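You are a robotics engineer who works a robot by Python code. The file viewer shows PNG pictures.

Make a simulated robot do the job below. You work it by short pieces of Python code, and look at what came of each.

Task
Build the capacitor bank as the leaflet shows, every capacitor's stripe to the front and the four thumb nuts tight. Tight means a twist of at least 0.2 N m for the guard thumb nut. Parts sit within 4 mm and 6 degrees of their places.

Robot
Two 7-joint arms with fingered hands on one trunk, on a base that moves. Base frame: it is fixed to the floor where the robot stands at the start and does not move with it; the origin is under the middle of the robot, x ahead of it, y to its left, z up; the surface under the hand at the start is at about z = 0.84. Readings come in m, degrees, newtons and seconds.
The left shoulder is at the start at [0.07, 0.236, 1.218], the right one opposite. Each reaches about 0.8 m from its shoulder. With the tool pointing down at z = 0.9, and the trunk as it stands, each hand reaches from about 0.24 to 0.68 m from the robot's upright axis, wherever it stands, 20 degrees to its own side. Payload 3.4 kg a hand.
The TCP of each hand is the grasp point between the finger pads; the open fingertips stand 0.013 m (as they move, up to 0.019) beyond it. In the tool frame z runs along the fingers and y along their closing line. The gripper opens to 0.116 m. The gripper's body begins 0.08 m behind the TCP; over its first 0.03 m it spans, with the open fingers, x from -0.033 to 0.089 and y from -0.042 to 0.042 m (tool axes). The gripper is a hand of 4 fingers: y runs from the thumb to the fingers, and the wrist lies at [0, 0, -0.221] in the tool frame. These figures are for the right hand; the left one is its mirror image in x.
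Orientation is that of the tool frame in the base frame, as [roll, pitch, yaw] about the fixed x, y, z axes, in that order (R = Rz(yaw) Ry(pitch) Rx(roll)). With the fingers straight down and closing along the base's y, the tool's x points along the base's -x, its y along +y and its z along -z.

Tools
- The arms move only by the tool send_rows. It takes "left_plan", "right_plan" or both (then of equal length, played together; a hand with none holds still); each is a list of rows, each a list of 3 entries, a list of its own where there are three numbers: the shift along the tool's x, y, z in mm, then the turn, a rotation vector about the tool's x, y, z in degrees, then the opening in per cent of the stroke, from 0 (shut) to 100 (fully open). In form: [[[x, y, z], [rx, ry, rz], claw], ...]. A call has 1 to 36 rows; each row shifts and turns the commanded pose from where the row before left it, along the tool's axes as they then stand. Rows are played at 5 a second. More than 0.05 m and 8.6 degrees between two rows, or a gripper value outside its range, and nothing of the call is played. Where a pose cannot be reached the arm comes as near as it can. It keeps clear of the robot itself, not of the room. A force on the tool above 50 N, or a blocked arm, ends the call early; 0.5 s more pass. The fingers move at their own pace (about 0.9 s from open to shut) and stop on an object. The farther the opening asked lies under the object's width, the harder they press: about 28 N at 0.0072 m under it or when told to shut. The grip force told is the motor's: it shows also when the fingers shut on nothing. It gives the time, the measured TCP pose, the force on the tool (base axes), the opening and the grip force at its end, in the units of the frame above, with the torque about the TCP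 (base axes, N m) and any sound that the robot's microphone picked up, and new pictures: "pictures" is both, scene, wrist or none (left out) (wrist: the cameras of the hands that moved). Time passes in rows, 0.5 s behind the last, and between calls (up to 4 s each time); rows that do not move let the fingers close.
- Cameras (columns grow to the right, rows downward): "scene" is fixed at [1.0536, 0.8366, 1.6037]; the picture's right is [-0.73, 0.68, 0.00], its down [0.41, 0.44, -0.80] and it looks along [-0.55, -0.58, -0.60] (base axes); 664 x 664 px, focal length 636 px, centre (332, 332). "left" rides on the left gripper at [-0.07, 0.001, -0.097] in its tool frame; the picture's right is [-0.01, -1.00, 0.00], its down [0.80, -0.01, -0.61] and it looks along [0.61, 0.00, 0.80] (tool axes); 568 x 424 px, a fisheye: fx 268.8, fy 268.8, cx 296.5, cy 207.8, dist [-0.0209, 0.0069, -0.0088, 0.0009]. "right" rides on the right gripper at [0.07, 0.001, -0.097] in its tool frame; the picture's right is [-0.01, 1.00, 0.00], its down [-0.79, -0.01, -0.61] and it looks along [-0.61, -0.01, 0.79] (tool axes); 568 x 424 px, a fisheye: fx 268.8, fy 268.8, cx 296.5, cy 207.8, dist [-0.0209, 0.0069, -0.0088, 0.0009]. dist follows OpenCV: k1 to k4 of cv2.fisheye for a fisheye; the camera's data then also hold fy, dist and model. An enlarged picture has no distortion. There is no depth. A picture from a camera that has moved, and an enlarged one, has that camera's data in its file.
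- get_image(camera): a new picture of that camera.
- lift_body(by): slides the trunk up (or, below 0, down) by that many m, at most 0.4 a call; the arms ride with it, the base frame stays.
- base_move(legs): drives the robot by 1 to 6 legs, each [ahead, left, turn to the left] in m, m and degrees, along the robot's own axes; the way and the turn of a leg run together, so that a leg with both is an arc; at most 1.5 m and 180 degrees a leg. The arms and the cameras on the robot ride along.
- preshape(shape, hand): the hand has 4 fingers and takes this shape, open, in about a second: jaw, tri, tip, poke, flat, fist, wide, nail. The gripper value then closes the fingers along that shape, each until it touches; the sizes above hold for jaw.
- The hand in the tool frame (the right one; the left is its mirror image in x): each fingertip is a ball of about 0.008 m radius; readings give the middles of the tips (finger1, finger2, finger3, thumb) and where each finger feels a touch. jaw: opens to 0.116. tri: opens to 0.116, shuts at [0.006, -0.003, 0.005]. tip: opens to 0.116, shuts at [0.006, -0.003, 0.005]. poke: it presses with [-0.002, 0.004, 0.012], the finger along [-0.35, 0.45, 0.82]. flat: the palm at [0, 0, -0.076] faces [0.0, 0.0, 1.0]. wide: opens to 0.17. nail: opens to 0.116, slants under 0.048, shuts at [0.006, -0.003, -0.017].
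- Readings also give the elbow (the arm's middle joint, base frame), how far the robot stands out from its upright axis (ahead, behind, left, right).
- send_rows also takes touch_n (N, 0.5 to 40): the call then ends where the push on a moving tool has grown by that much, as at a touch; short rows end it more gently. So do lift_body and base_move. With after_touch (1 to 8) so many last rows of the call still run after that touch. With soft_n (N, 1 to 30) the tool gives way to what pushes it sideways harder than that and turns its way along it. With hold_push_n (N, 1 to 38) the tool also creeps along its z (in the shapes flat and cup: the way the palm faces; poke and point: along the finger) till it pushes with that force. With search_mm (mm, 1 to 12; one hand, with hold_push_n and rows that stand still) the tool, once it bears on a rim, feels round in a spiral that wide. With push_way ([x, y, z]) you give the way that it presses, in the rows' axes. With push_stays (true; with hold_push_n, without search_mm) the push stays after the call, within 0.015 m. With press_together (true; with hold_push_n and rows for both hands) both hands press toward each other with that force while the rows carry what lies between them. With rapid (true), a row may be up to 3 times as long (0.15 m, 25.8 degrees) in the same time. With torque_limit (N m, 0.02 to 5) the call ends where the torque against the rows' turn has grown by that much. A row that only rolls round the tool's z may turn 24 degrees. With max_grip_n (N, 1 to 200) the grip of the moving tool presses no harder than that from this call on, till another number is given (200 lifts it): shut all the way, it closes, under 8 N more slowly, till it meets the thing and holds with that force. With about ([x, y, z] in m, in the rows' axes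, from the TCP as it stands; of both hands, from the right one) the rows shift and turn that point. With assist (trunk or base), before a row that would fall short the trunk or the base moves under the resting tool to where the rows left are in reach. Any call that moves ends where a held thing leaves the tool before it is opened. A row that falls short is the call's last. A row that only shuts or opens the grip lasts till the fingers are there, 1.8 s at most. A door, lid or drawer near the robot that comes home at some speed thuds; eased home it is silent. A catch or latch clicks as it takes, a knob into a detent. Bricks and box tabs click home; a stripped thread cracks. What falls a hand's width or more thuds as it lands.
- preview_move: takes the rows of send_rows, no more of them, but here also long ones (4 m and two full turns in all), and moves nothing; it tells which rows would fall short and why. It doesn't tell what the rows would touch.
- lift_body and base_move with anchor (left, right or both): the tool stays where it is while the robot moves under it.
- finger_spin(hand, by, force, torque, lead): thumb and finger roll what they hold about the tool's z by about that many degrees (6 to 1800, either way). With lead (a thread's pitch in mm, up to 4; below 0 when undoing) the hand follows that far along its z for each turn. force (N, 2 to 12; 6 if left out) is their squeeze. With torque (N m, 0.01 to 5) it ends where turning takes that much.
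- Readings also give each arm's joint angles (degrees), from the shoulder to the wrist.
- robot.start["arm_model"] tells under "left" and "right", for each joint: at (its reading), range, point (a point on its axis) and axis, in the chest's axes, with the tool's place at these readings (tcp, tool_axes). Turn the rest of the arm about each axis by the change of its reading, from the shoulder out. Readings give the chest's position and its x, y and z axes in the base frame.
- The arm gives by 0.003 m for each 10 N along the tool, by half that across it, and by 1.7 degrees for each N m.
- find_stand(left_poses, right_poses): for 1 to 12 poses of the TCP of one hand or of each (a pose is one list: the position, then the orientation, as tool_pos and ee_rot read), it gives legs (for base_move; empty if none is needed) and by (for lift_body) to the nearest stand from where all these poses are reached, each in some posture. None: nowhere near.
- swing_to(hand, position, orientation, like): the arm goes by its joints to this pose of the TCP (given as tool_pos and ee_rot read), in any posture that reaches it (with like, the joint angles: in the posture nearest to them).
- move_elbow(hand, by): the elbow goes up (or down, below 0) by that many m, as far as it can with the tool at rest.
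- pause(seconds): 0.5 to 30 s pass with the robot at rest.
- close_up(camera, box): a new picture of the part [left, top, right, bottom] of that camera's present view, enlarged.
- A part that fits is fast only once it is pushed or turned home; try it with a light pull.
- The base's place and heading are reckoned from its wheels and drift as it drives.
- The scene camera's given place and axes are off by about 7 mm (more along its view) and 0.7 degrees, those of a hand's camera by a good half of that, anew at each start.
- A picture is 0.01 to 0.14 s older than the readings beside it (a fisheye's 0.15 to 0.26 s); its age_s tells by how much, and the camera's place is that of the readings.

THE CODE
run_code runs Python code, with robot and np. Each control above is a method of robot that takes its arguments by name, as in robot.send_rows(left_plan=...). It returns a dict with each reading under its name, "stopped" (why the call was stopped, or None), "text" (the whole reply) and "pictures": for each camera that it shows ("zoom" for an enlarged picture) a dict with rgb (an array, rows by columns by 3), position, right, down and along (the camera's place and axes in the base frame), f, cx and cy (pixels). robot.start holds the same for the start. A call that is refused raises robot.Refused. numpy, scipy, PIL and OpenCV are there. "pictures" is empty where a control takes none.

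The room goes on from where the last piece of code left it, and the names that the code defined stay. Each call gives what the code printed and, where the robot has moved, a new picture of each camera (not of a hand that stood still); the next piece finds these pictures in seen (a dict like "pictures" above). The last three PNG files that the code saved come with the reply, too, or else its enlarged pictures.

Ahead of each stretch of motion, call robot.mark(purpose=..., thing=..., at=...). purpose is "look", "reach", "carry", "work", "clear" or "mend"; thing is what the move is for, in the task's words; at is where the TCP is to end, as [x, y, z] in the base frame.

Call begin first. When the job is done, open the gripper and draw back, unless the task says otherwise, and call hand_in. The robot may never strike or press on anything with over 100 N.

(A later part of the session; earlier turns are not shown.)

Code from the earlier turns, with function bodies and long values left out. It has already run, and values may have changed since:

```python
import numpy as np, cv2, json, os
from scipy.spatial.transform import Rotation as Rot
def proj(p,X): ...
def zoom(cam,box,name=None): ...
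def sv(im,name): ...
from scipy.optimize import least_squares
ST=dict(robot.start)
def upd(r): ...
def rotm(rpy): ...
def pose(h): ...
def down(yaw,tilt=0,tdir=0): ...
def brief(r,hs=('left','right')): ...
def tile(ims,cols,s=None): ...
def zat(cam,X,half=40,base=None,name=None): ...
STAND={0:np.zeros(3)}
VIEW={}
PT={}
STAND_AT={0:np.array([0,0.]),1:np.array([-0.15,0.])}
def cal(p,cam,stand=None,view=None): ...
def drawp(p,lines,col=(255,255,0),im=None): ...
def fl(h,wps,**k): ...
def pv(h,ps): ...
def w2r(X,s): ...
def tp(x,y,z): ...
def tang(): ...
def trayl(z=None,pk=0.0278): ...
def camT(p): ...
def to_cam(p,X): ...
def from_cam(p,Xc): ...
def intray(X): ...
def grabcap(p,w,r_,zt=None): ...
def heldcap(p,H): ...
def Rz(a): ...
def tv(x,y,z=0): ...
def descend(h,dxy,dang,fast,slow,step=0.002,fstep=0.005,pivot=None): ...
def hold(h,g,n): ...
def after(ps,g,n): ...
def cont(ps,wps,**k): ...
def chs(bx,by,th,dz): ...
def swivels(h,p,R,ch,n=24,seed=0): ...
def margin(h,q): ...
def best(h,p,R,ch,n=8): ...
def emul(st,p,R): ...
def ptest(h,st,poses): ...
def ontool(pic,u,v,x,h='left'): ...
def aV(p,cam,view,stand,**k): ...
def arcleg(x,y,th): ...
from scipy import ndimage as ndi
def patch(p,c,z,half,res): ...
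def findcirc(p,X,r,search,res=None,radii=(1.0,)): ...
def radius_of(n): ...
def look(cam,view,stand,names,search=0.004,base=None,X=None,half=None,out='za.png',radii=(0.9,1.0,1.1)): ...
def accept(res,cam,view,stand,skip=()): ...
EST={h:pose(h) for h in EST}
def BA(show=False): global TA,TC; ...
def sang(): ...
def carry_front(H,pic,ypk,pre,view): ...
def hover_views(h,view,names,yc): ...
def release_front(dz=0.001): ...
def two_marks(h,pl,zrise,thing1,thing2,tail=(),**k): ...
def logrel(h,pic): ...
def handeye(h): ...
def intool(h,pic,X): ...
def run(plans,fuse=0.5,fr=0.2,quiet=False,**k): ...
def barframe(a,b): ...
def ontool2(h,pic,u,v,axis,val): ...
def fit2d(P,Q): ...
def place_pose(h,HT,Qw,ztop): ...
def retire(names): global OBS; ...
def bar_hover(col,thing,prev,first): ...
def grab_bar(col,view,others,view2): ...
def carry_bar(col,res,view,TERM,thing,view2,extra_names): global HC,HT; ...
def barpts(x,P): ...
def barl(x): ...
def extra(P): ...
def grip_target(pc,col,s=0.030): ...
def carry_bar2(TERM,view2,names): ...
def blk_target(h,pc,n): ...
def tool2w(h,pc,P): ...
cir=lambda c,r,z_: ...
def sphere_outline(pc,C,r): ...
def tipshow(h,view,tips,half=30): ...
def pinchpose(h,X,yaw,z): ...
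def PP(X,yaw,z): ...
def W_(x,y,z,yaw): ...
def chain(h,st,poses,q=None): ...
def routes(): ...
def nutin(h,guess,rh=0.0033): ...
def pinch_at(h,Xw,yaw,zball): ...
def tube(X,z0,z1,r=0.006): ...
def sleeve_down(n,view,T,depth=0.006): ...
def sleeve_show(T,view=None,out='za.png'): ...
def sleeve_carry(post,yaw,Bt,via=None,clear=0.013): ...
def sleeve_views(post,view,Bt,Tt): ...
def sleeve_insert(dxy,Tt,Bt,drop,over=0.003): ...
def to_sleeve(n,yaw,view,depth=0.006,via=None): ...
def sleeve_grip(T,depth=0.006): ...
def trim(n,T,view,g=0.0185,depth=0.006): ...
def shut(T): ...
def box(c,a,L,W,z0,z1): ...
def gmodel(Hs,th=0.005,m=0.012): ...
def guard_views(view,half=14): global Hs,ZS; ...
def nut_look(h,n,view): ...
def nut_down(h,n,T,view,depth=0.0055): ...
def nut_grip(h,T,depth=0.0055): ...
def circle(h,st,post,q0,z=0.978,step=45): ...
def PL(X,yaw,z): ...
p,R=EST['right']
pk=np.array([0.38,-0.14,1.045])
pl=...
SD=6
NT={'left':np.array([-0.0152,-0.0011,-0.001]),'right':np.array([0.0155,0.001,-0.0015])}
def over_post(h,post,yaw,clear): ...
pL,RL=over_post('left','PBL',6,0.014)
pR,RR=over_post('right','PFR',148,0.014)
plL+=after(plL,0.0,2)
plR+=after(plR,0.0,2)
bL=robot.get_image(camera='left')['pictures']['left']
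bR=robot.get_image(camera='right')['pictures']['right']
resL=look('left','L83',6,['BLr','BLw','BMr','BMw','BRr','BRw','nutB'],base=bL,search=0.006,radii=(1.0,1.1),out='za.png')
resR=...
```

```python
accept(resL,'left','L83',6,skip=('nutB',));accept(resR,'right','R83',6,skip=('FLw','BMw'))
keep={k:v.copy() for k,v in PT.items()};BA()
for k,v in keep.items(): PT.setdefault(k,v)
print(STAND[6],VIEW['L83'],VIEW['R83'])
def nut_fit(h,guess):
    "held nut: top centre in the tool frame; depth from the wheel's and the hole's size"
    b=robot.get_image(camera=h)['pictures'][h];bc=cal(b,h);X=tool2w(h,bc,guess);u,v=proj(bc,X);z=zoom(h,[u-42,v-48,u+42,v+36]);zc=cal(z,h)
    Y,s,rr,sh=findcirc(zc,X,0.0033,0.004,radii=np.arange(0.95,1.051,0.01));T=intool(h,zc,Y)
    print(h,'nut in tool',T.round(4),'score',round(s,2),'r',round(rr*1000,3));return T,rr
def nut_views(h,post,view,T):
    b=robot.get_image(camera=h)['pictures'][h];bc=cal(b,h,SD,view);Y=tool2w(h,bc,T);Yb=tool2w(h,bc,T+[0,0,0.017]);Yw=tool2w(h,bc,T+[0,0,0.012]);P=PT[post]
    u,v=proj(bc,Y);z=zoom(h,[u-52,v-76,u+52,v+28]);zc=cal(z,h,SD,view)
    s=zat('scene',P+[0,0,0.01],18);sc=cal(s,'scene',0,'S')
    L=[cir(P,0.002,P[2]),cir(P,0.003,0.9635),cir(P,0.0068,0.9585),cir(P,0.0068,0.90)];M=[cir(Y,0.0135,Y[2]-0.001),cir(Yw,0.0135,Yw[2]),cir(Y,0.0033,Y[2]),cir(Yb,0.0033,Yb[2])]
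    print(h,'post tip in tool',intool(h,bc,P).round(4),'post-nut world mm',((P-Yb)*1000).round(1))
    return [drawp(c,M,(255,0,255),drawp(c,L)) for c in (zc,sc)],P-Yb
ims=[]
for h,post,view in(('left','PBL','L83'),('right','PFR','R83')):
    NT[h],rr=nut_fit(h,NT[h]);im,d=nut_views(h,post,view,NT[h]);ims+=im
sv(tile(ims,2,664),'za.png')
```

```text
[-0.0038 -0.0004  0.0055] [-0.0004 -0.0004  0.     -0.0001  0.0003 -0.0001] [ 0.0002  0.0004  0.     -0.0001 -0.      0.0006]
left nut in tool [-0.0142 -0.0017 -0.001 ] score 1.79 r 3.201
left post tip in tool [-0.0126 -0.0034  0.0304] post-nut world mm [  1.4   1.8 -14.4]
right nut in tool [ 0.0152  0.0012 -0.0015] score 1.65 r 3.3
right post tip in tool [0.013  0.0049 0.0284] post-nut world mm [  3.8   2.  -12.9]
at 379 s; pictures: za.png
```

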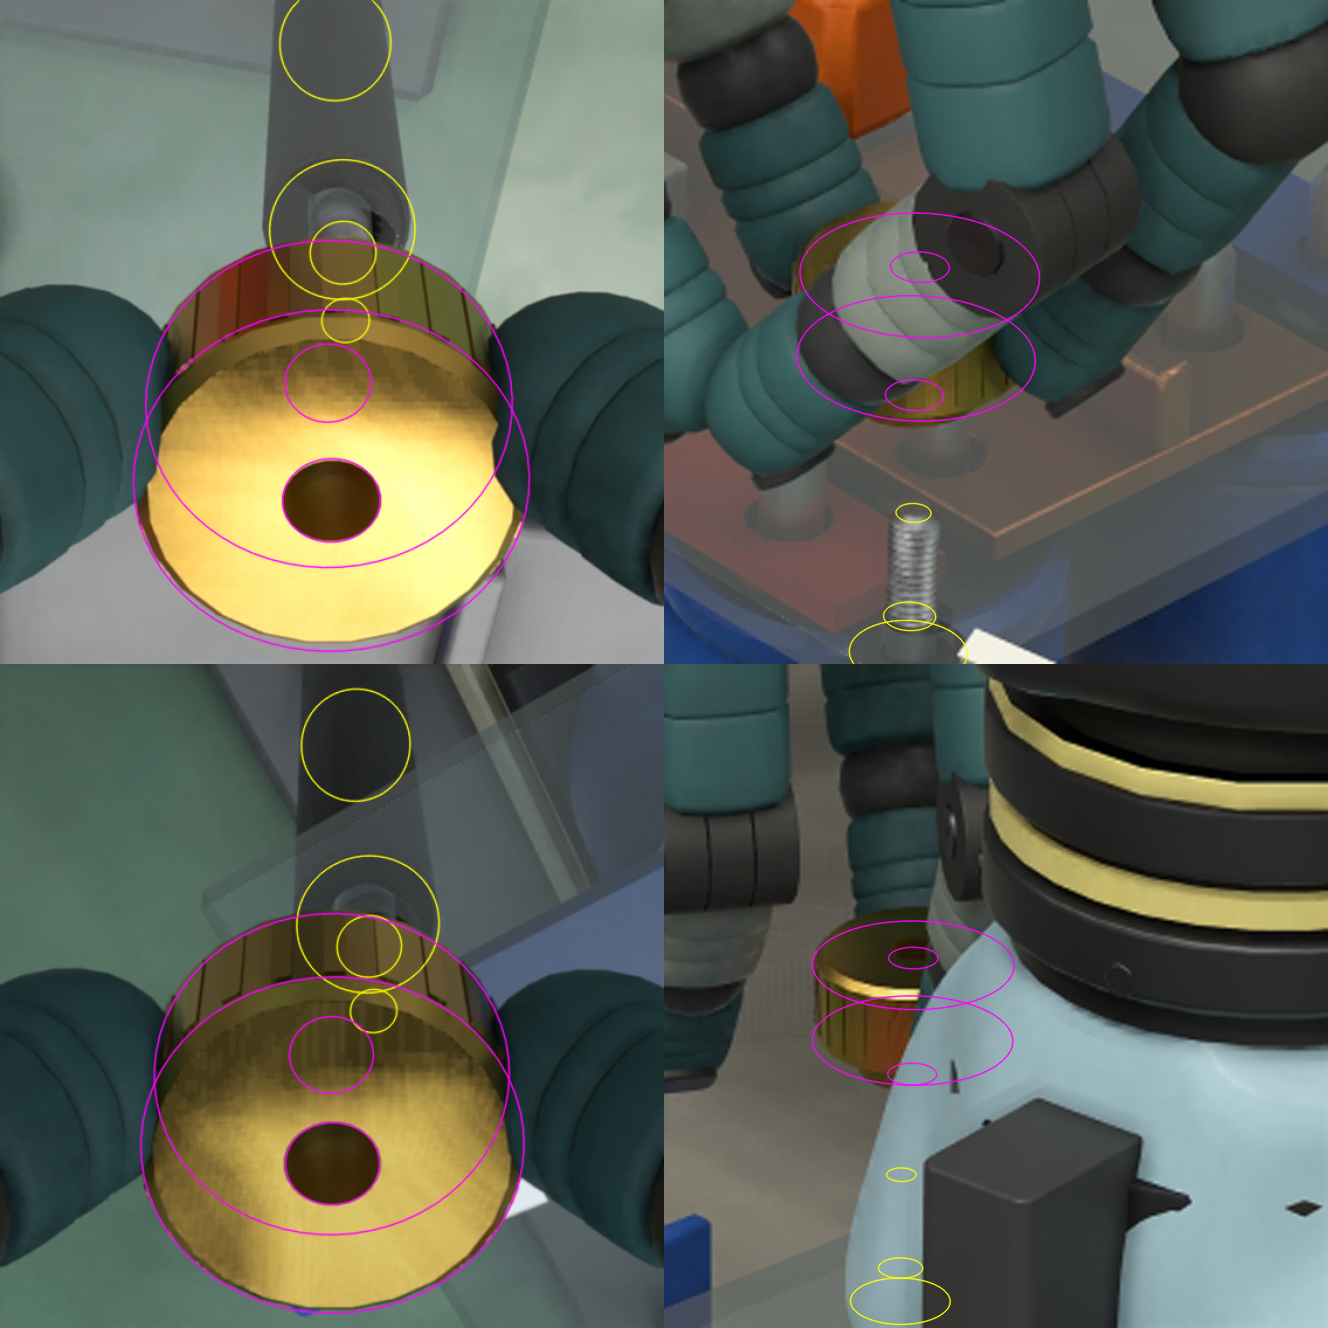

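```python
def nut_pose(h,guess,tilt=(0,0),fixz=None):
    """top centre and downward axis of the held nut in the tool frame, from its edges"""
    b=robot.get_image(camera=h)['pictures'][h];bc=cal(b,h);X=tool2w(h,bc,guess);u,v=proj(bc,X);z=zoom(h,[u-42,v-48,u+42,v+36]);zc=cal(z,h)
    f=np.sqrt(ndi.gaussian_filter(zc['rgb'].astype(float),(1,1,0))+4);sg=-1 if h=='left' else 1
    def frame(x):
        Rn=Rot.from_rotvec([x[3],x[4],0]).as_matrix();return x[:3],Rn
    def curves(x,e=0):
        c,Rn=frame(x);out=[]
        for r,dz,ang in ((0.0033,0,np.arange(0,360,10)),(0.0123,0,np.arange(-50,51,5)),(0.0133,0.012,np.arange(-45,46,5)),(0.0133,0.001,np.arange(130,231,5))):
            t=np.radians(ang);P=np.c_[sg*(r+e)*np.cos(t),(r+e)*np.sin(t),np.full(len(t),dz)];out.append(proj(zc,tool2w(h,zc,P@Rn.T+c)))
        return out
    x=np.r_[guess,np.radians(tilt)]
    for W in (14,8,5,4):
        C=np.vstack(curves(x));N=np.vstack(curves(x,1e-4))-C;N/=np.linalg.norm(N,axis=1)[:,None];s=np.arange(-W,W+.1,0.25)
        S=C[:,None]+N[:,None]*s[None,:,None]-0.5;val=np.stack([ndi.map_coordinates(f[...,k],[S[...,1],S[...,0]],order=1,mode='nearest') for k in range(3)],-1)
        g=np.linalg.norm(np.gradient(val,axis=1),axis=2);Q=C+N*s[g.argmax(1)][:,None]
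        fun=lambda x:np.r_[((np.vstack(curves(x))-Q)*N).sum(1),(x[2]-(guess[2] if fixz is None else fixz))/(0.0007 if fixz is None else 0.00005)]
        x=least_squares(fun,x,loss='soft_l1',f_scale=0.7,x_scale=[1e-3]*3+[0.02]*2).x
    c,Rn=frame(x);e=fun(x)[:-1];im=np.ascontiguousarray(zc['rgb']).copy()
    for cv in curves(x): cv2.polylines(im,[np.round((cv-0.5)*16).astype(np.int32)],False,(255,0,255),1,cv2.LINE_AA,4)
    print(h,'top',c.round(4),'tilt x,y',np.degrees(x[3:]).round(1),'bottom',(c+Rn[:,2]*0.017).round(4),'res',[round(float(np.mean(a)),1) for a in np.split(e,[36,57,76])],round(float(np.median(abs(e))),2))
    return c,Rn[:,2],im
NP={h:nut_pose(h,NT[h],tilt=(0,-4) if h=='left' else (0,0)) for h in('left','right')}
sv(tile([NP[h][2] for h in NP],2),'za.png')
```

```text
left top [-0.0143 -0.0017 -0.0012] tilt x,y [-0.3 -3.6] bottom [-0.0154 -0.0016  0.0158] res [-0.3, -0.5, 0.2, 1.0] 0.66
right top [ 0.0158  0.0012 -0.0025] tilt x,y [0.6 1.8] bottom [0.0163 0.001  0.0145] res [-0.3, -0.6, 0.4, 0.8] 0.77
at 379 s; pictures: za.png
```

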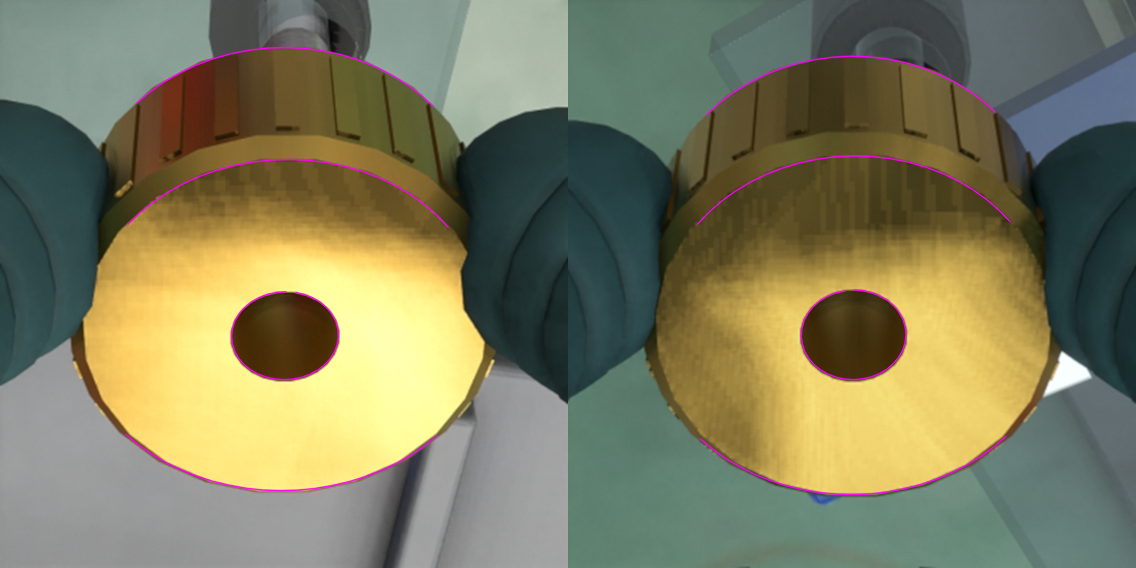

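```python
def nut_aim(h,Ptool,c,ax,clear,k=0.85,n=4):
    "poses that put the nut's lower hole, upright, clear above the post tip given in the present tool frame"
    p,R=EST[h];Bt=c+ax*0.017;rv=np.cross(R@ax,[0,0,-1.])*k;B0=p+R@Bt;B1=p+R@Ptool+[0,0,clear];ps=[]
    for i in range(1,n+1):
        s=min(1,i/(n-1));Ri=Rot.from_rotvec(rv*s).as_matrix()@R;Bi=B0+(B1-B0)*[s,s,i/n];ps.append((Bi-Ri@Bt,Ri,0.0))
    return ps+after(ps,0.0,2)
plL=nut_aim('left',np.array([-0.0126,-0.0030,0.0304]),NP['left'][0],NP['left'][1],0.003)
plR=nut_aim('right',np.array([0.0130,0.0046,0.0284]),NP['right'][0],NP['right'][1],0.003,k=0.6)
r=run({'left':plL,'right':plR})
def nut_check(h,post,view,names):
    b=robot.get_image(camera=h)['pictures'][h];logrel(h,b);bc=cal(b,h,SD)
    res=look(h,view,SD,names,base=b,search=0.003,radii=(1.0,),out='zb.png');good=[n for n in res if res[n][3]>0.5]
    # small rigid fit of this view to the terminals
    def f(x):
        VIEW[view]=x;return np.r_[np.concatenate([(proj(cal(res[n][0],h,SD,view),PT[n])-res[n][1])/2 for n in good]),x[:3]/0.001,x[3:]/0.002]
    VIEW[view]=least_squares(f,np.zeros(6),x_scale=1e-3).x;bc=cal(b,h,SD,view)
    NP[h]=nut_pose(h,NP[h][0],tilt=(0,np.degrees(NP[h][1][0])));c,ax,_=NP[h]
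    P=PT[post];Y,Yw,Yb=[tool2w(h,bc,c+ax*d) for d in(0,0.012,0.017)]
    u,v=proj(bc,Y);z=zoom(h,[u-52,v-76,u+52,v+28]);zc=cal(z,h,SD,view);s=zat('scene',P+[0,0,0.005],18);sc=cal(s,'scene',0,'S')
    L=[cir(P,0.002,P[2]),cir(P,0.003,0.9635),cir(P,0.0068,0.9585),cir(P,0.0068,0.90)];M=[cir(Y,0.0133,Y[2]-0.001),cir(Yw,0.0133,Yw[2]),cir(Yb,0.007,Yb[2])]
    print(h,'post-nut world mm',((P-Yb)*1000).round(1),'axis',np.degrees((Yb-Y)[:2]/0.017).round(1))
    return [drawp(cc,M,(255,0,255),drawp(cc,L)) for cc in (zc,sc)],P-Yb
imL,dL=nut_check('left','PBL','L84',['BLr','BLw','BMr','BMw']);imR,dR=nut_check('right','PFR','R84',['FRw','FRr','FMw','FMr','FLr','BMr'])
sv(tile(imL+imR,2,664),'za.png')
```

```text
left err mm [-0.4 -1.6 -0.5] deg [-0.07  0.03 -0.04]
right err mm [ 0.2  0.1 -0.3] deg [ 0.09  0.06 -0.06]
t 379.9 stopped: None
left [0.349, 0.1637, 0.9965] [-179.8, -3.0, 6.0] F [-0.3, 0.1, -0.5] T [0.01, -0.02, -0.01] w 0.0187 gf 10.2 q [97.3, 29.4, -95.8, 93.8, -86.8, 86.4, 159.4] elb [0.1705, 0.4228, 1.2299]
right [0.1961, -0.0657, 0.9958] [179.6, 1.0, 147.9] F [0.2, -0.2, -0.8] T [0.01, 0.01, 0.02] w 0.0143 gf 9.8 q [80.9, 51.6, -77.3, 134.1, -91.5, 97.9, -155.3] elb [0.1211, -0.3573, 1.1779]
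['left_mean force: [0.23, -0.02, -0.12]', 'left_touch: [[-0.0172, 0.0111, 0.0038], -, -, [-0.0173, -0.0137, 0.0042]]', 'right_mean force: [-0.01, 0.02, -0.38]', 'right_touch: [[0.0173, 0.013, 0.0037], -, -, [0.0164, -0.0132, 0.0042]]', "left joints allow a turn about the tool's z of: [330.0, -10.0]", "right joints allow a turn about the tool's z of: [320.0, -10.0]"]
BLr off mm [-0.5  0.7] score 1.06 r 2.0
BLw off mm [-0.5  0.7] score 0.81 r 2.0
BMr off mm [-0.6  0.9] score 0.72 r 2.0
BMw off mm [-0.5  0.9] score 0.4 r 2.0
left top [-0.0144 -0.0017 -0.0012] tilt x,y [-0.5 -3.6] bottom [-0.0154 -0.0016  0.0158] res [-0.2, -0.7, 0.2, 1.0] 0.75
left post-nut world mm [ 0.1  1.4 -3.2] axis [-0.6 -0.4]
FRw off mm [1.  1.1] score 1.05 r 2.0
FRr off mm [1.2 1. ] score 0.91 r 2.0
FMw off mm [1.3 1.4] score 0.87 r 2.0
FMr off mm [1.4 1.3] score 0.66 r 2.0
FLr off mm [1.6 1.5] score 0.81 r 2.0
BMr off mm [2.  1.3] score 0.83 r 2.0
right top [ 0.0158  0.0012 -0.0025] tilt x,y [0. 2.] bottom [0.0164 0.0012 0.0145] res [-0.4, -0.5, 0.4, 1.0] 0.71
right post-nut world mm [ 0.   0.1 -3.9] axis [-0.6  0.8]
at 380 s; pictures: scene, right, left, zb.png, za.png
```

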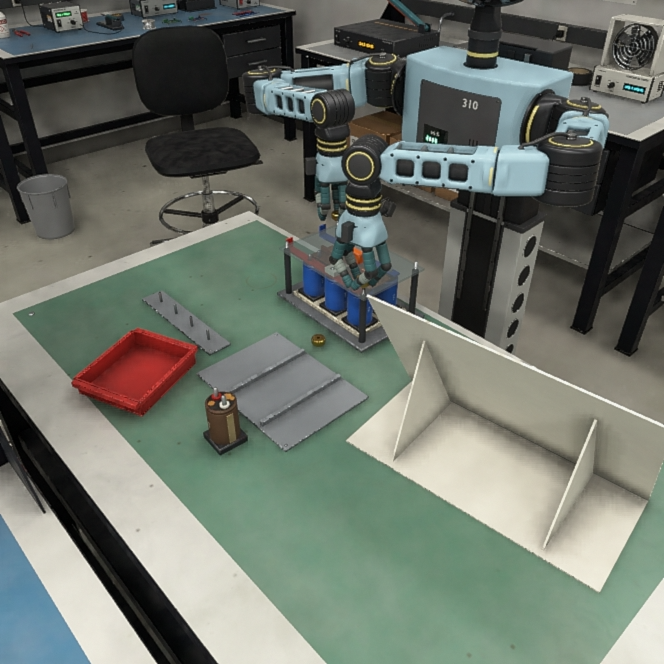

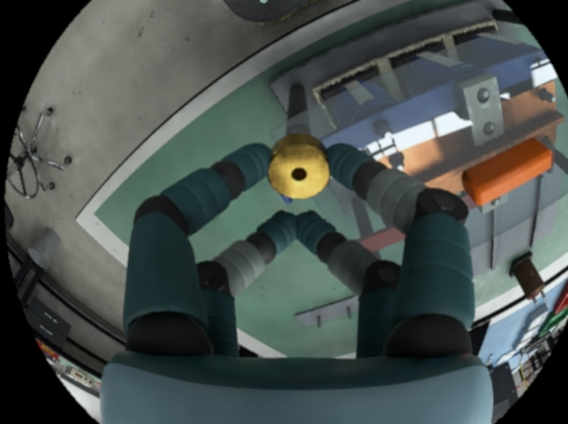

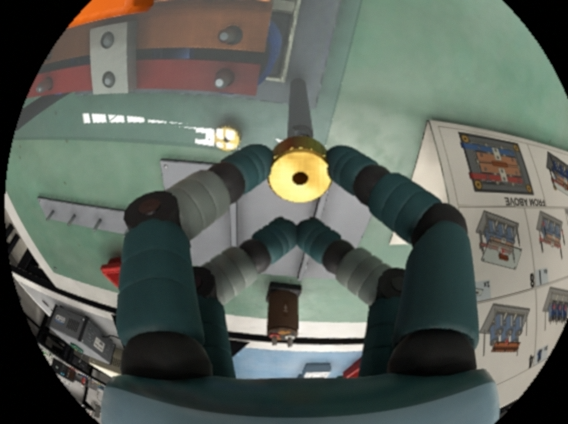

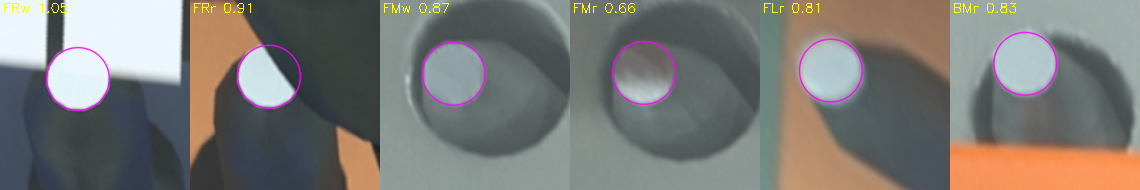

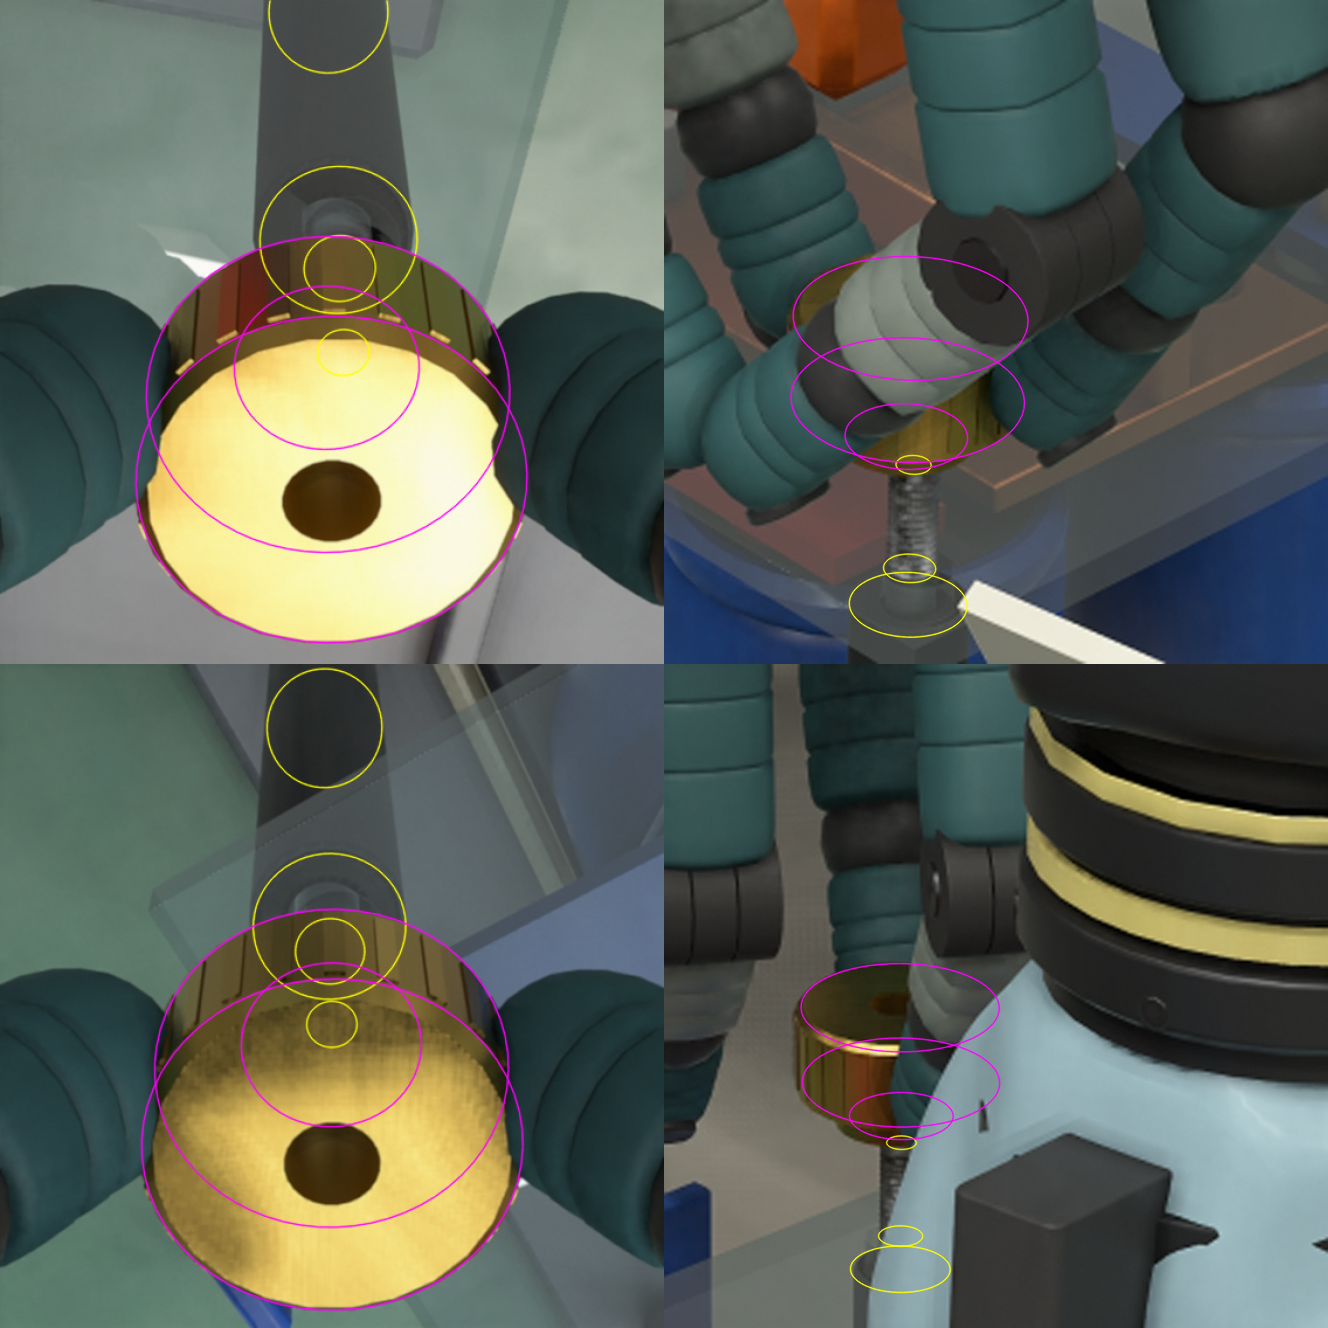

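```python
def nut_lower(h,dxy,depth=0.016,touch=3):
    p,R=EST[h];d=np.r_[dxy,0];ps=[(p+d,R,0.0),(p+d-[0,0,0.0005],R,0.0)]+[(p+d-[0,0,z],R,0.0) for z in np.arange(0.0015,depth,0.001)]
    robot.mark(purpose='carry',thing='thumb nut',at=[float(x) for x in p+d-[0,0,0.006]])
    return run({h:ps},touch_n=touch)
z0=EST['left'][0][2]
r=nut_lower('left',[-0.0008,0.0012]);print('went down',z0-r['left_tool_pos'][2]);print(r['text'][:300])
imL,dL=nut_check('left','PBL','L85',['BLr','BLw','BMr','BMw']);sv(tile(imL,2,664),'za.png')
```

```text
left err mm [-0.3  0.8  0. ] deg [-0.05  0.03 -0.03]
t 383.9 stopped: stopped in row 17 (left hand): the force on the tool changed by as much as was asked; the commanded pose now lies on the row's line, as far along as the tool got
left [0.3481, 0.1665, 0.9834] [-179.8, -3.0, 6.0] F [1.3, 2.0, 0.4] T [-0.01, -0.05, -0.04] w 0.0192 gf 10.1 q [96.0, 29.8, -96.6, 94.3, -88.0, 85.1, 159.7] elb [0.1701, 0.4225, 1.2251]
['left_touch: [[-0.017, 0.0131, 0.0035], -, -, [-0.0166, -0.0127, 0.0039]]', 'right_touch: [[0.0171, 0.0123, 0.0046], -, -, [0.0171, -0.0128, 0.0048]]', "left joints allow a turn about the tool's z of: [330.0, -10.0]"]
went down 0.013359776868311801
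t: 383.9
left_tool_pos: [0.3481, 0.1665, 0.9834]
left_ee_rot: [-179.8, -3.0, 6.0]
left_ft_force: [1.3, 2.0, 0.4]
left_wrist_torque: [-0.01, -0.05, -0.04]
left_grip_width: 0.0192
left_grip_force: 10.1
left_shape: tip
left_fingertips: [[-0.0191, 0.0177, 0.0043], [0.0199, 0.0061, 0.0008], [0.02, -0.007
BLr off mm [-0.1  1.4] score 1.03 r 2.0
BLw off mm [-0.   1.5] score 0.83 r 2.0
BMr off mm [-0.2  1.6] score 0.85 r 2.0
BMw off mm [-0.1  1.6] score 0.38 r 2.0
left top [-0.014  -0.0014 -0.0012] tilt x,y [-0.2 -2.8] bottom [-0.0148 -0.0013  0.0158] res [-0.3, -0.6, 0.3, 1.1] 0.71
left post-nut world mm [ 0.1  0.1 11.3] axis [ 0.1 -0. ]
at 384 s; pictures: scene, left, zb.png, za.png
```

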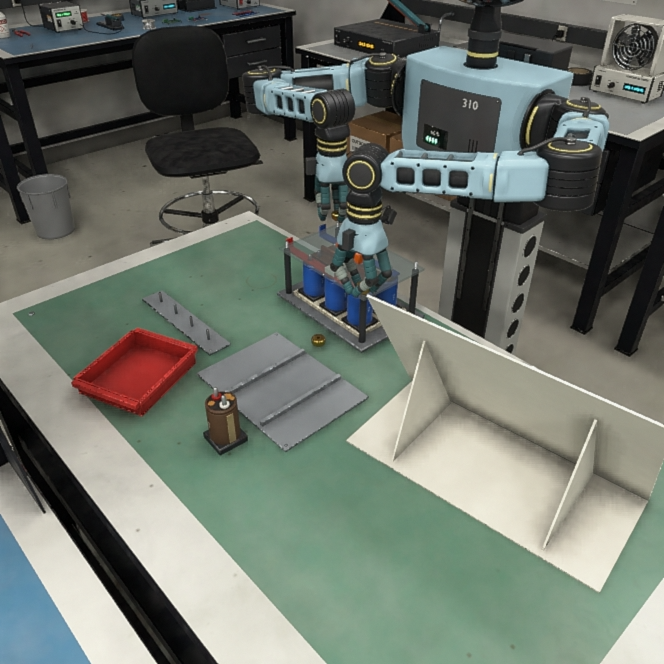

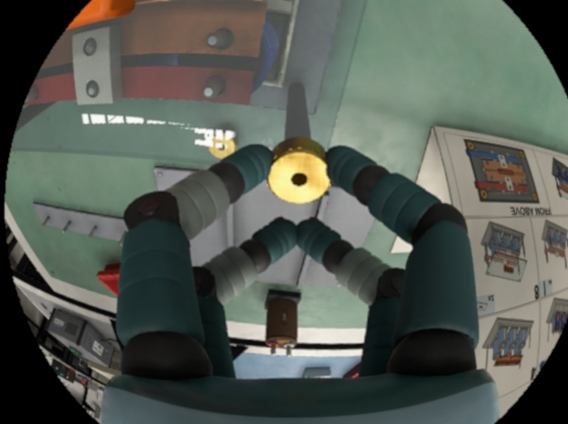

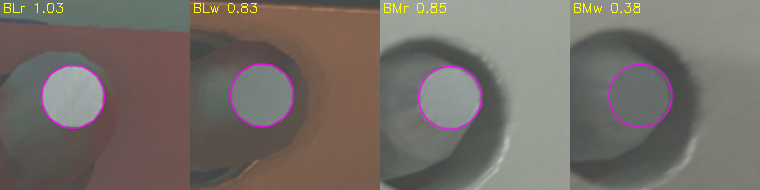

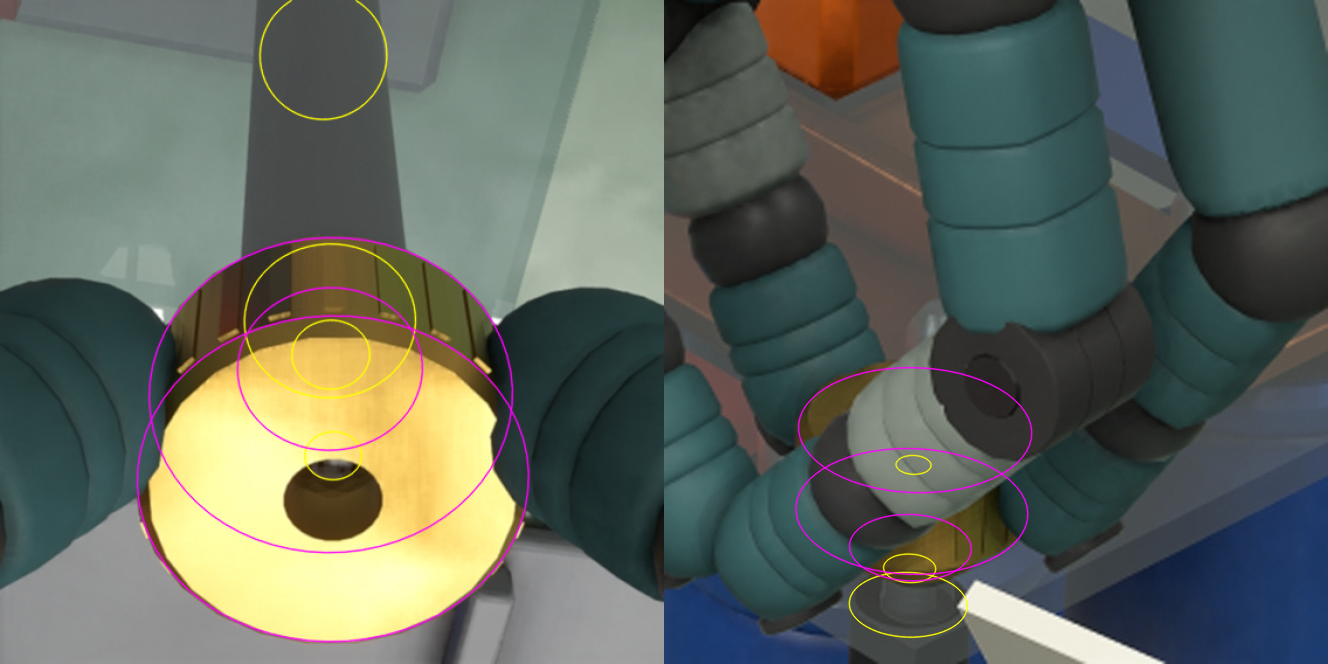

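```python
z0=EST['right'][0][2]
r=nut_lower('right',[-0.0005,0.0002],depth=0.018);print('went down',z0-r['right_tool_pos'][2])
imR,dR=nut_check('right','PFR','R85',['FRw','FRr','FMw','FMr','FLr','BMr']);sv(tile(imR,2,664),'za.png')
try: print(robot.preview_move(left_plan=[[[0,0,0],[0,0,18],0]]*17,about=[-0.0143,-0.0005,0])['text'][:400])
except Exception as e: print(e)
```

```text
right err mm [ 1.3 -0.3  0. ] deg [ 0.08  0.05 -0.04]
t 387.9 stopped: stopped in row 18 (right hand): the force on the tool changed by as much as was asked; the commanded pose now lies on the row's line, as far along as the tool got
right [0.1968, -0.0658, 0.9806] [179.6, 1.0, 147.9] F [0.4, 1.5, -0.4] T [0.0, 0.0, -0.04] w 0.0143 gf 10.3 q [79.2, 51.9, -78.8, 134.5, -94.1, 96.6, -155.4] elb [0.1197, -0.3593, 1.1682]
['left_touch: [[-0.0175, 0.0125, 0.0036], -, -, [-0.0164, -0.0135, 0.0037]]', 'right_touch: [[0.0171, 0.013, 0.0028], -, -, [0.0165, -0.0128, 0.0043]]', "right joints allow a turn about the tool's z of: [330.0, -10.0]"]
went down 0.015339583016579894
FRw off mm [-0.6 -0.5] score 0.43 r 2.0
FRr off mm [1.  0.6] score 0.17 r 2.0
FMw off mm [-1.5  1.5] score 0.84 r 2.0
FMr off mm [-1.6  1.6] score 0.53 r 2.0
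FLr out of view
BMr off mm [ 0.9 -1.3] score 0.25 r 2.0
right top [ 0.0159  0.0012 -0.0025] tilt x,y [0.6 1.1] bottom [0.0163 0.001  0.0145] res [-0.4, -0.4, 0.4, 0.5] 0.74
right post-nut world mm [ 0.3 -0.1 11.1] axis [-0.2 -0.2]
every row is in reach
left fingertips at the last pose, as now bent (base frame): [[0.347, 0.153, 0.979], [0.356, 0.191, 0.983], [0.345, 0.197, 0.982], [0.317, 0.171, 0.978]]
at 388 s; pictures: scene, right, zb.png, za.png
```

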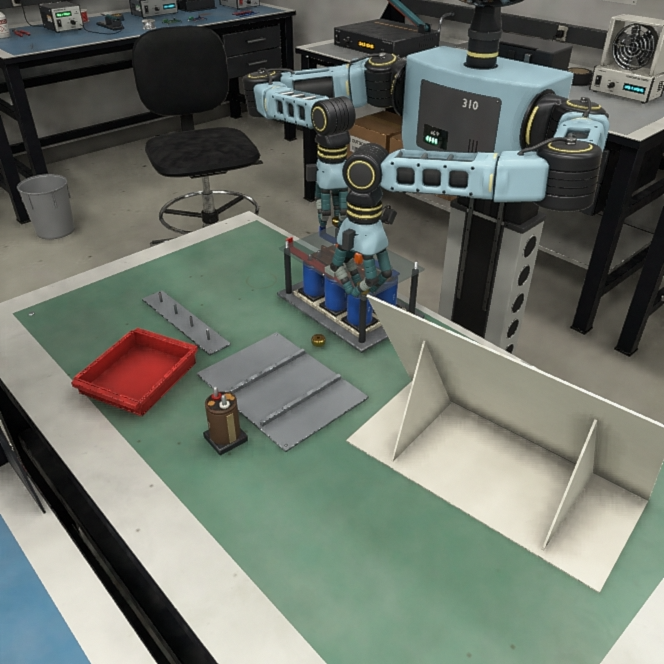

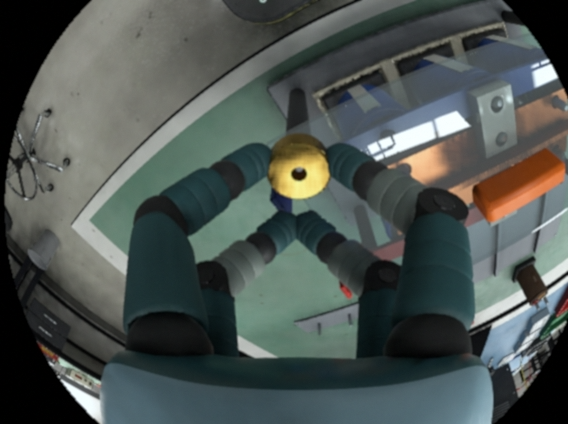

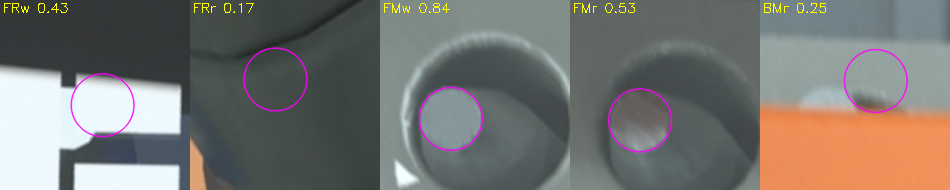

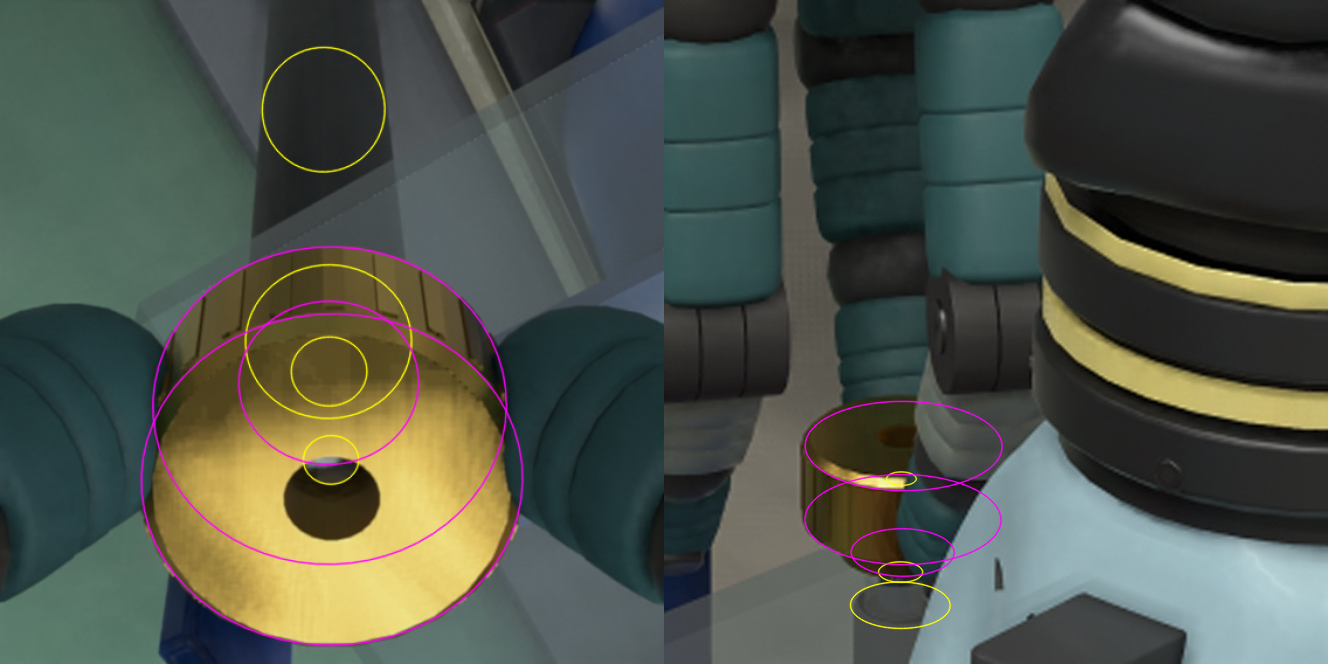

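```python
s1=zat('scene',tp(-0.05,-0.135,0.968),18);s2=zat('scene',tp(0.05,-0.135,0.968),18)
b=robot.get_image(camera='right')['pictures']['right'];z=zoom('right',[250,175,330,255]);zc=cal(z,'right',6,'R85')
def tabbox(x0,x1,y0=-0.1385,y1=-0.1415,z0=0.945,z1=0.969):
    P=[(x0,y0),(x1,y0),(x1,y1),(x0,y1),(x0,y0)];return [[tp(x,y,z1) for x,y in P]]+[[tp(x,y,z0),tp(x,y,z1)] for x,y in P[:4]]
Lb=tabbox(-0.0553,-0.0373);Lr=tabbox(0.0373,0.0553)
sv(tile([drawp(cal(s1,'scene',0,'S'),Lb),drawp(cal(s2,'scene',0,'S'),Lr),drawp(zc,Lb)],3,620),'za.png')
print(intray(PT['PFR']),intray(PT['PBR']),ST['right_fingertips'])
```

```text
[-0.07   -0.1149  0.9775] [ 0.0701 -0.1149  0.9777] [[0.0193, 0.0184, 0.0045], [-0.0196, 0.0057, 0.0036], [-0.0195, -0.0057, 0.0036], [0.0192, -0.0185, 0.0037]]
at 388 s; pictures: za.png
```

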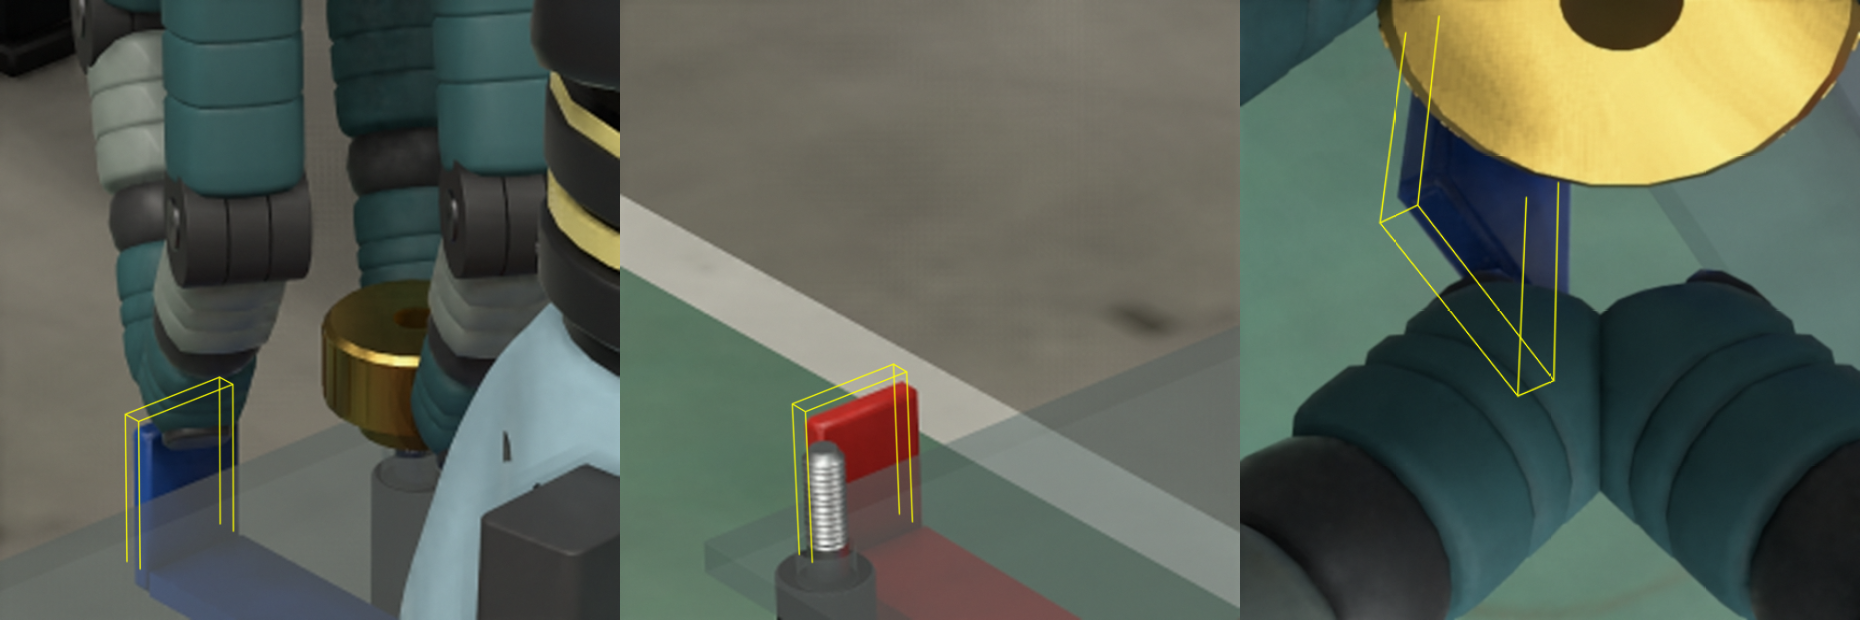

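```python
AX={'left':np.array([-0.0143,-0.0005,0.004]),'right':np.array([0.0162,0.0006,0.004])}
def rows_about(R,Rs,g):
    out=[]
    for Rn in Rs: out.append([[0,0,0],[round(float(x),4) for x in Rot.from_matrix(R.T@Rn).as_rotvec(degrees=True)],g]);R=Rn
    return out
def yaw_of(R): return np.degrees(np.arctan2(R[1,0],R[0,0]))
def tq(h,r,ax):
    "torque about the nut's axis, against clockwise turning"
    R=rotm(r[h+'_ee_rot']);F=np.array(r.get(h+'_mean force') or r[h+'_ft_force']);return float(r[h+'_wrist_torque'][2]-np.cross(R@ax,F)[2])
h='left';p,R=EST[h];y0=yaw_of(R)
rows=rows_about(R,[down(y0-3)@Rot.from_rotvec([0,np.radians(1.5),0]).as_matrix(),down(y0-11)],0)+[[[0,0,0],[0,0,a],0] for a in [14]+[18]*15+[14,8,0,0]]
print(rows[:2])
robot.mark(purpose='work',thing='thumb nut',at=[float(x) for x in w2r(PT['PBL'],6)+[0,0,0.004]])
r=upd(robot.send_rows(left_plan=rows,about=[float(x) for x in AX[h]],hold_push_n=2.5,torque_limit=0.15));brief(r,(h,));print(r['text'][-900:]);print('tq',tq(h,r,AX[h]),r['left_fingertips'],r.get('left_touch'),r.get('left_mean force'))
EST[h]=pose(h)
```

```text
[[[0, 0, 0], [-0.3583, -1.5196, 3.0009], 0], [[0, 0, 0], [-0.1047, -1.4976, 7.9995], 0]]
Traceback (most recent call last):
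  File "code183", line 14, in <module>
    r=upd(robot.send_rows(left_plan=rows,about=[float(x) for x in AX[h]],hold_push_n=2.5,torque_limit=0.15));brief(r,(h,));print(r['text'][-900:]);print('tq',tq(h,r,AX[h]),r['left_fingertips'],r.get('left_touch'),r.get('left_mean force'))
          ~~~~~~~~~~~~~~~^^^^^^^^^^^^^^^^^^^^^^^^^^^^^^^^^^^^^^^^^^^^^^^^^^^^^^^^^^^^^^^^^^^^^^^^^^^^^^^^^^
Refused: row 3 steps farther than a row can; nothing moved
at 388 s; pictures: scene
```

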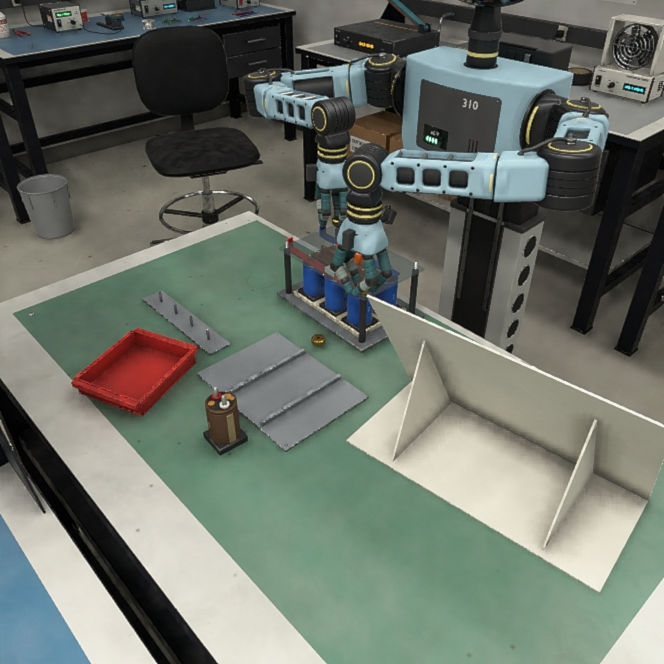

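```python
rows=rows_about(R,[down(y0-4)@Rot.from_rotvec([0,np.radians(1.5),0]).as_matrix(),down(y0-12)],0)+[[[0,0,0],[0,0,8.5],0]]*34
r=upd(robot.send_rows(left_plan=rows,about=[float(x) for x in AX[h]],hold_push_n=2.5,torque_limit=0.15));brief(r,(h,));print([l for l in r['text'].split('\n') if l.split(':')[0] not in robot.start]);print('tq',tq(h,r,AX[h]),r['left_fingertips'])
EST[h]=pose(h)
```

```text
t 395.8 stopped: None
left [0.3403, 0.1785, 0.98] [179.9, 0.2, 65.4] F [1.1, -1.5, 2.3] T [-0.02, 0.0, 0.06] w 0.0189 gf 9.6 q [90.1, 32.1, -89.8, 94.4, -89.9, 90.0, -143.1] elb [0.1688, 0.4332, 1.2016]
['left_touch: [[-0.0174, 0.0118, 0.0036], -, -, [-0.017, -0.0124, 0.0041]]', 'right_touch: [[0.0174, 0.013, 0.0046], -, -, [0.0173, -0.0124, 0.0032]]', "left joints allow a turn about the tool's z of: [20.0, -310.0]"]
tq 0.03629929898015154 [[-0.0191, 0.0177, 0.0043], [0.0199, 0.0061, 0.0008], [0.02, -0.0073, 0.0007], [-0.0174, -0.0166, 0.0048]]
at 396 s; pictures: scene, left
```

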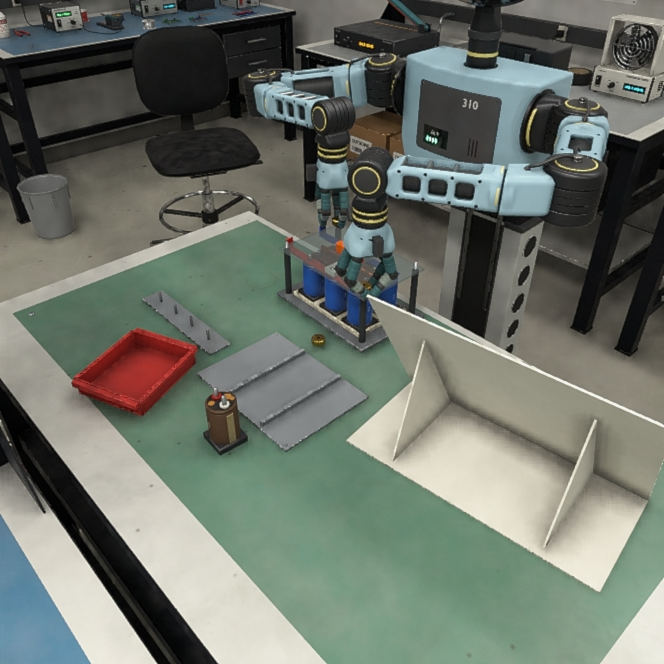

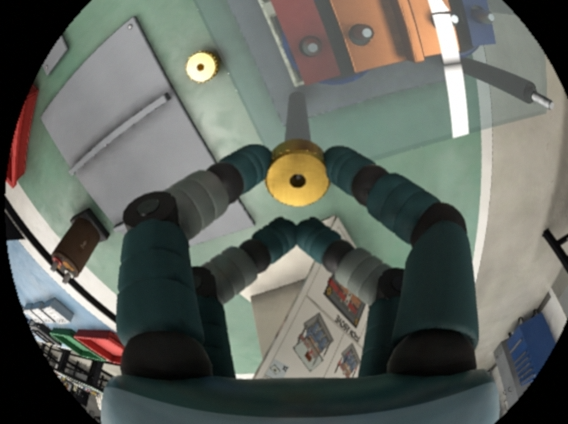

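```python
def bore(h,post,names,view,out='za.png'):
    "height of the nut's top above the post's tip, from the tip seen in the bore"
    b=robot.get_image(camera=h)['pictures'][h];logrel(h,b);bc=cal(b,h,SD)
    c,ax,_=nut_pose(h,NP[h][0]);NP[h]=(c,ax,None);X=tool2w(h,bc,c);u,v=proj(bc,X);z=zoom(h,[u-18,v-18,u+18,v+18]);zc=cal(z,h,SD)
    s=zat('scene',PT[post]+[0,0,-0.003],14);sc=cal(s,'scene',0,'S');P=PT[post]
    L=[cir(X,0.002,X[2]-d) for d in(0.002,0.003,0.004,0.005,0.006)]
    sv(tile([z['rgb'],drawp(zc,L),drawp(sc,[cir(P,0.0135,0.9805-0.001),cir(P,0.0135,0.9685),cir(P,0.0085,0.9635)])],3,560),out)
bore('left','PBL',[],'L86')
```

```text
left top [-0.0139 -0.0007 -0.0024] tilt x,y [0.1 0.2] bottom [-0.0138 -0.0008  0.0146] res [-0.6, -0.7, 0.1, 1.2] 0.76
at 396 s; pictures: za.png
```

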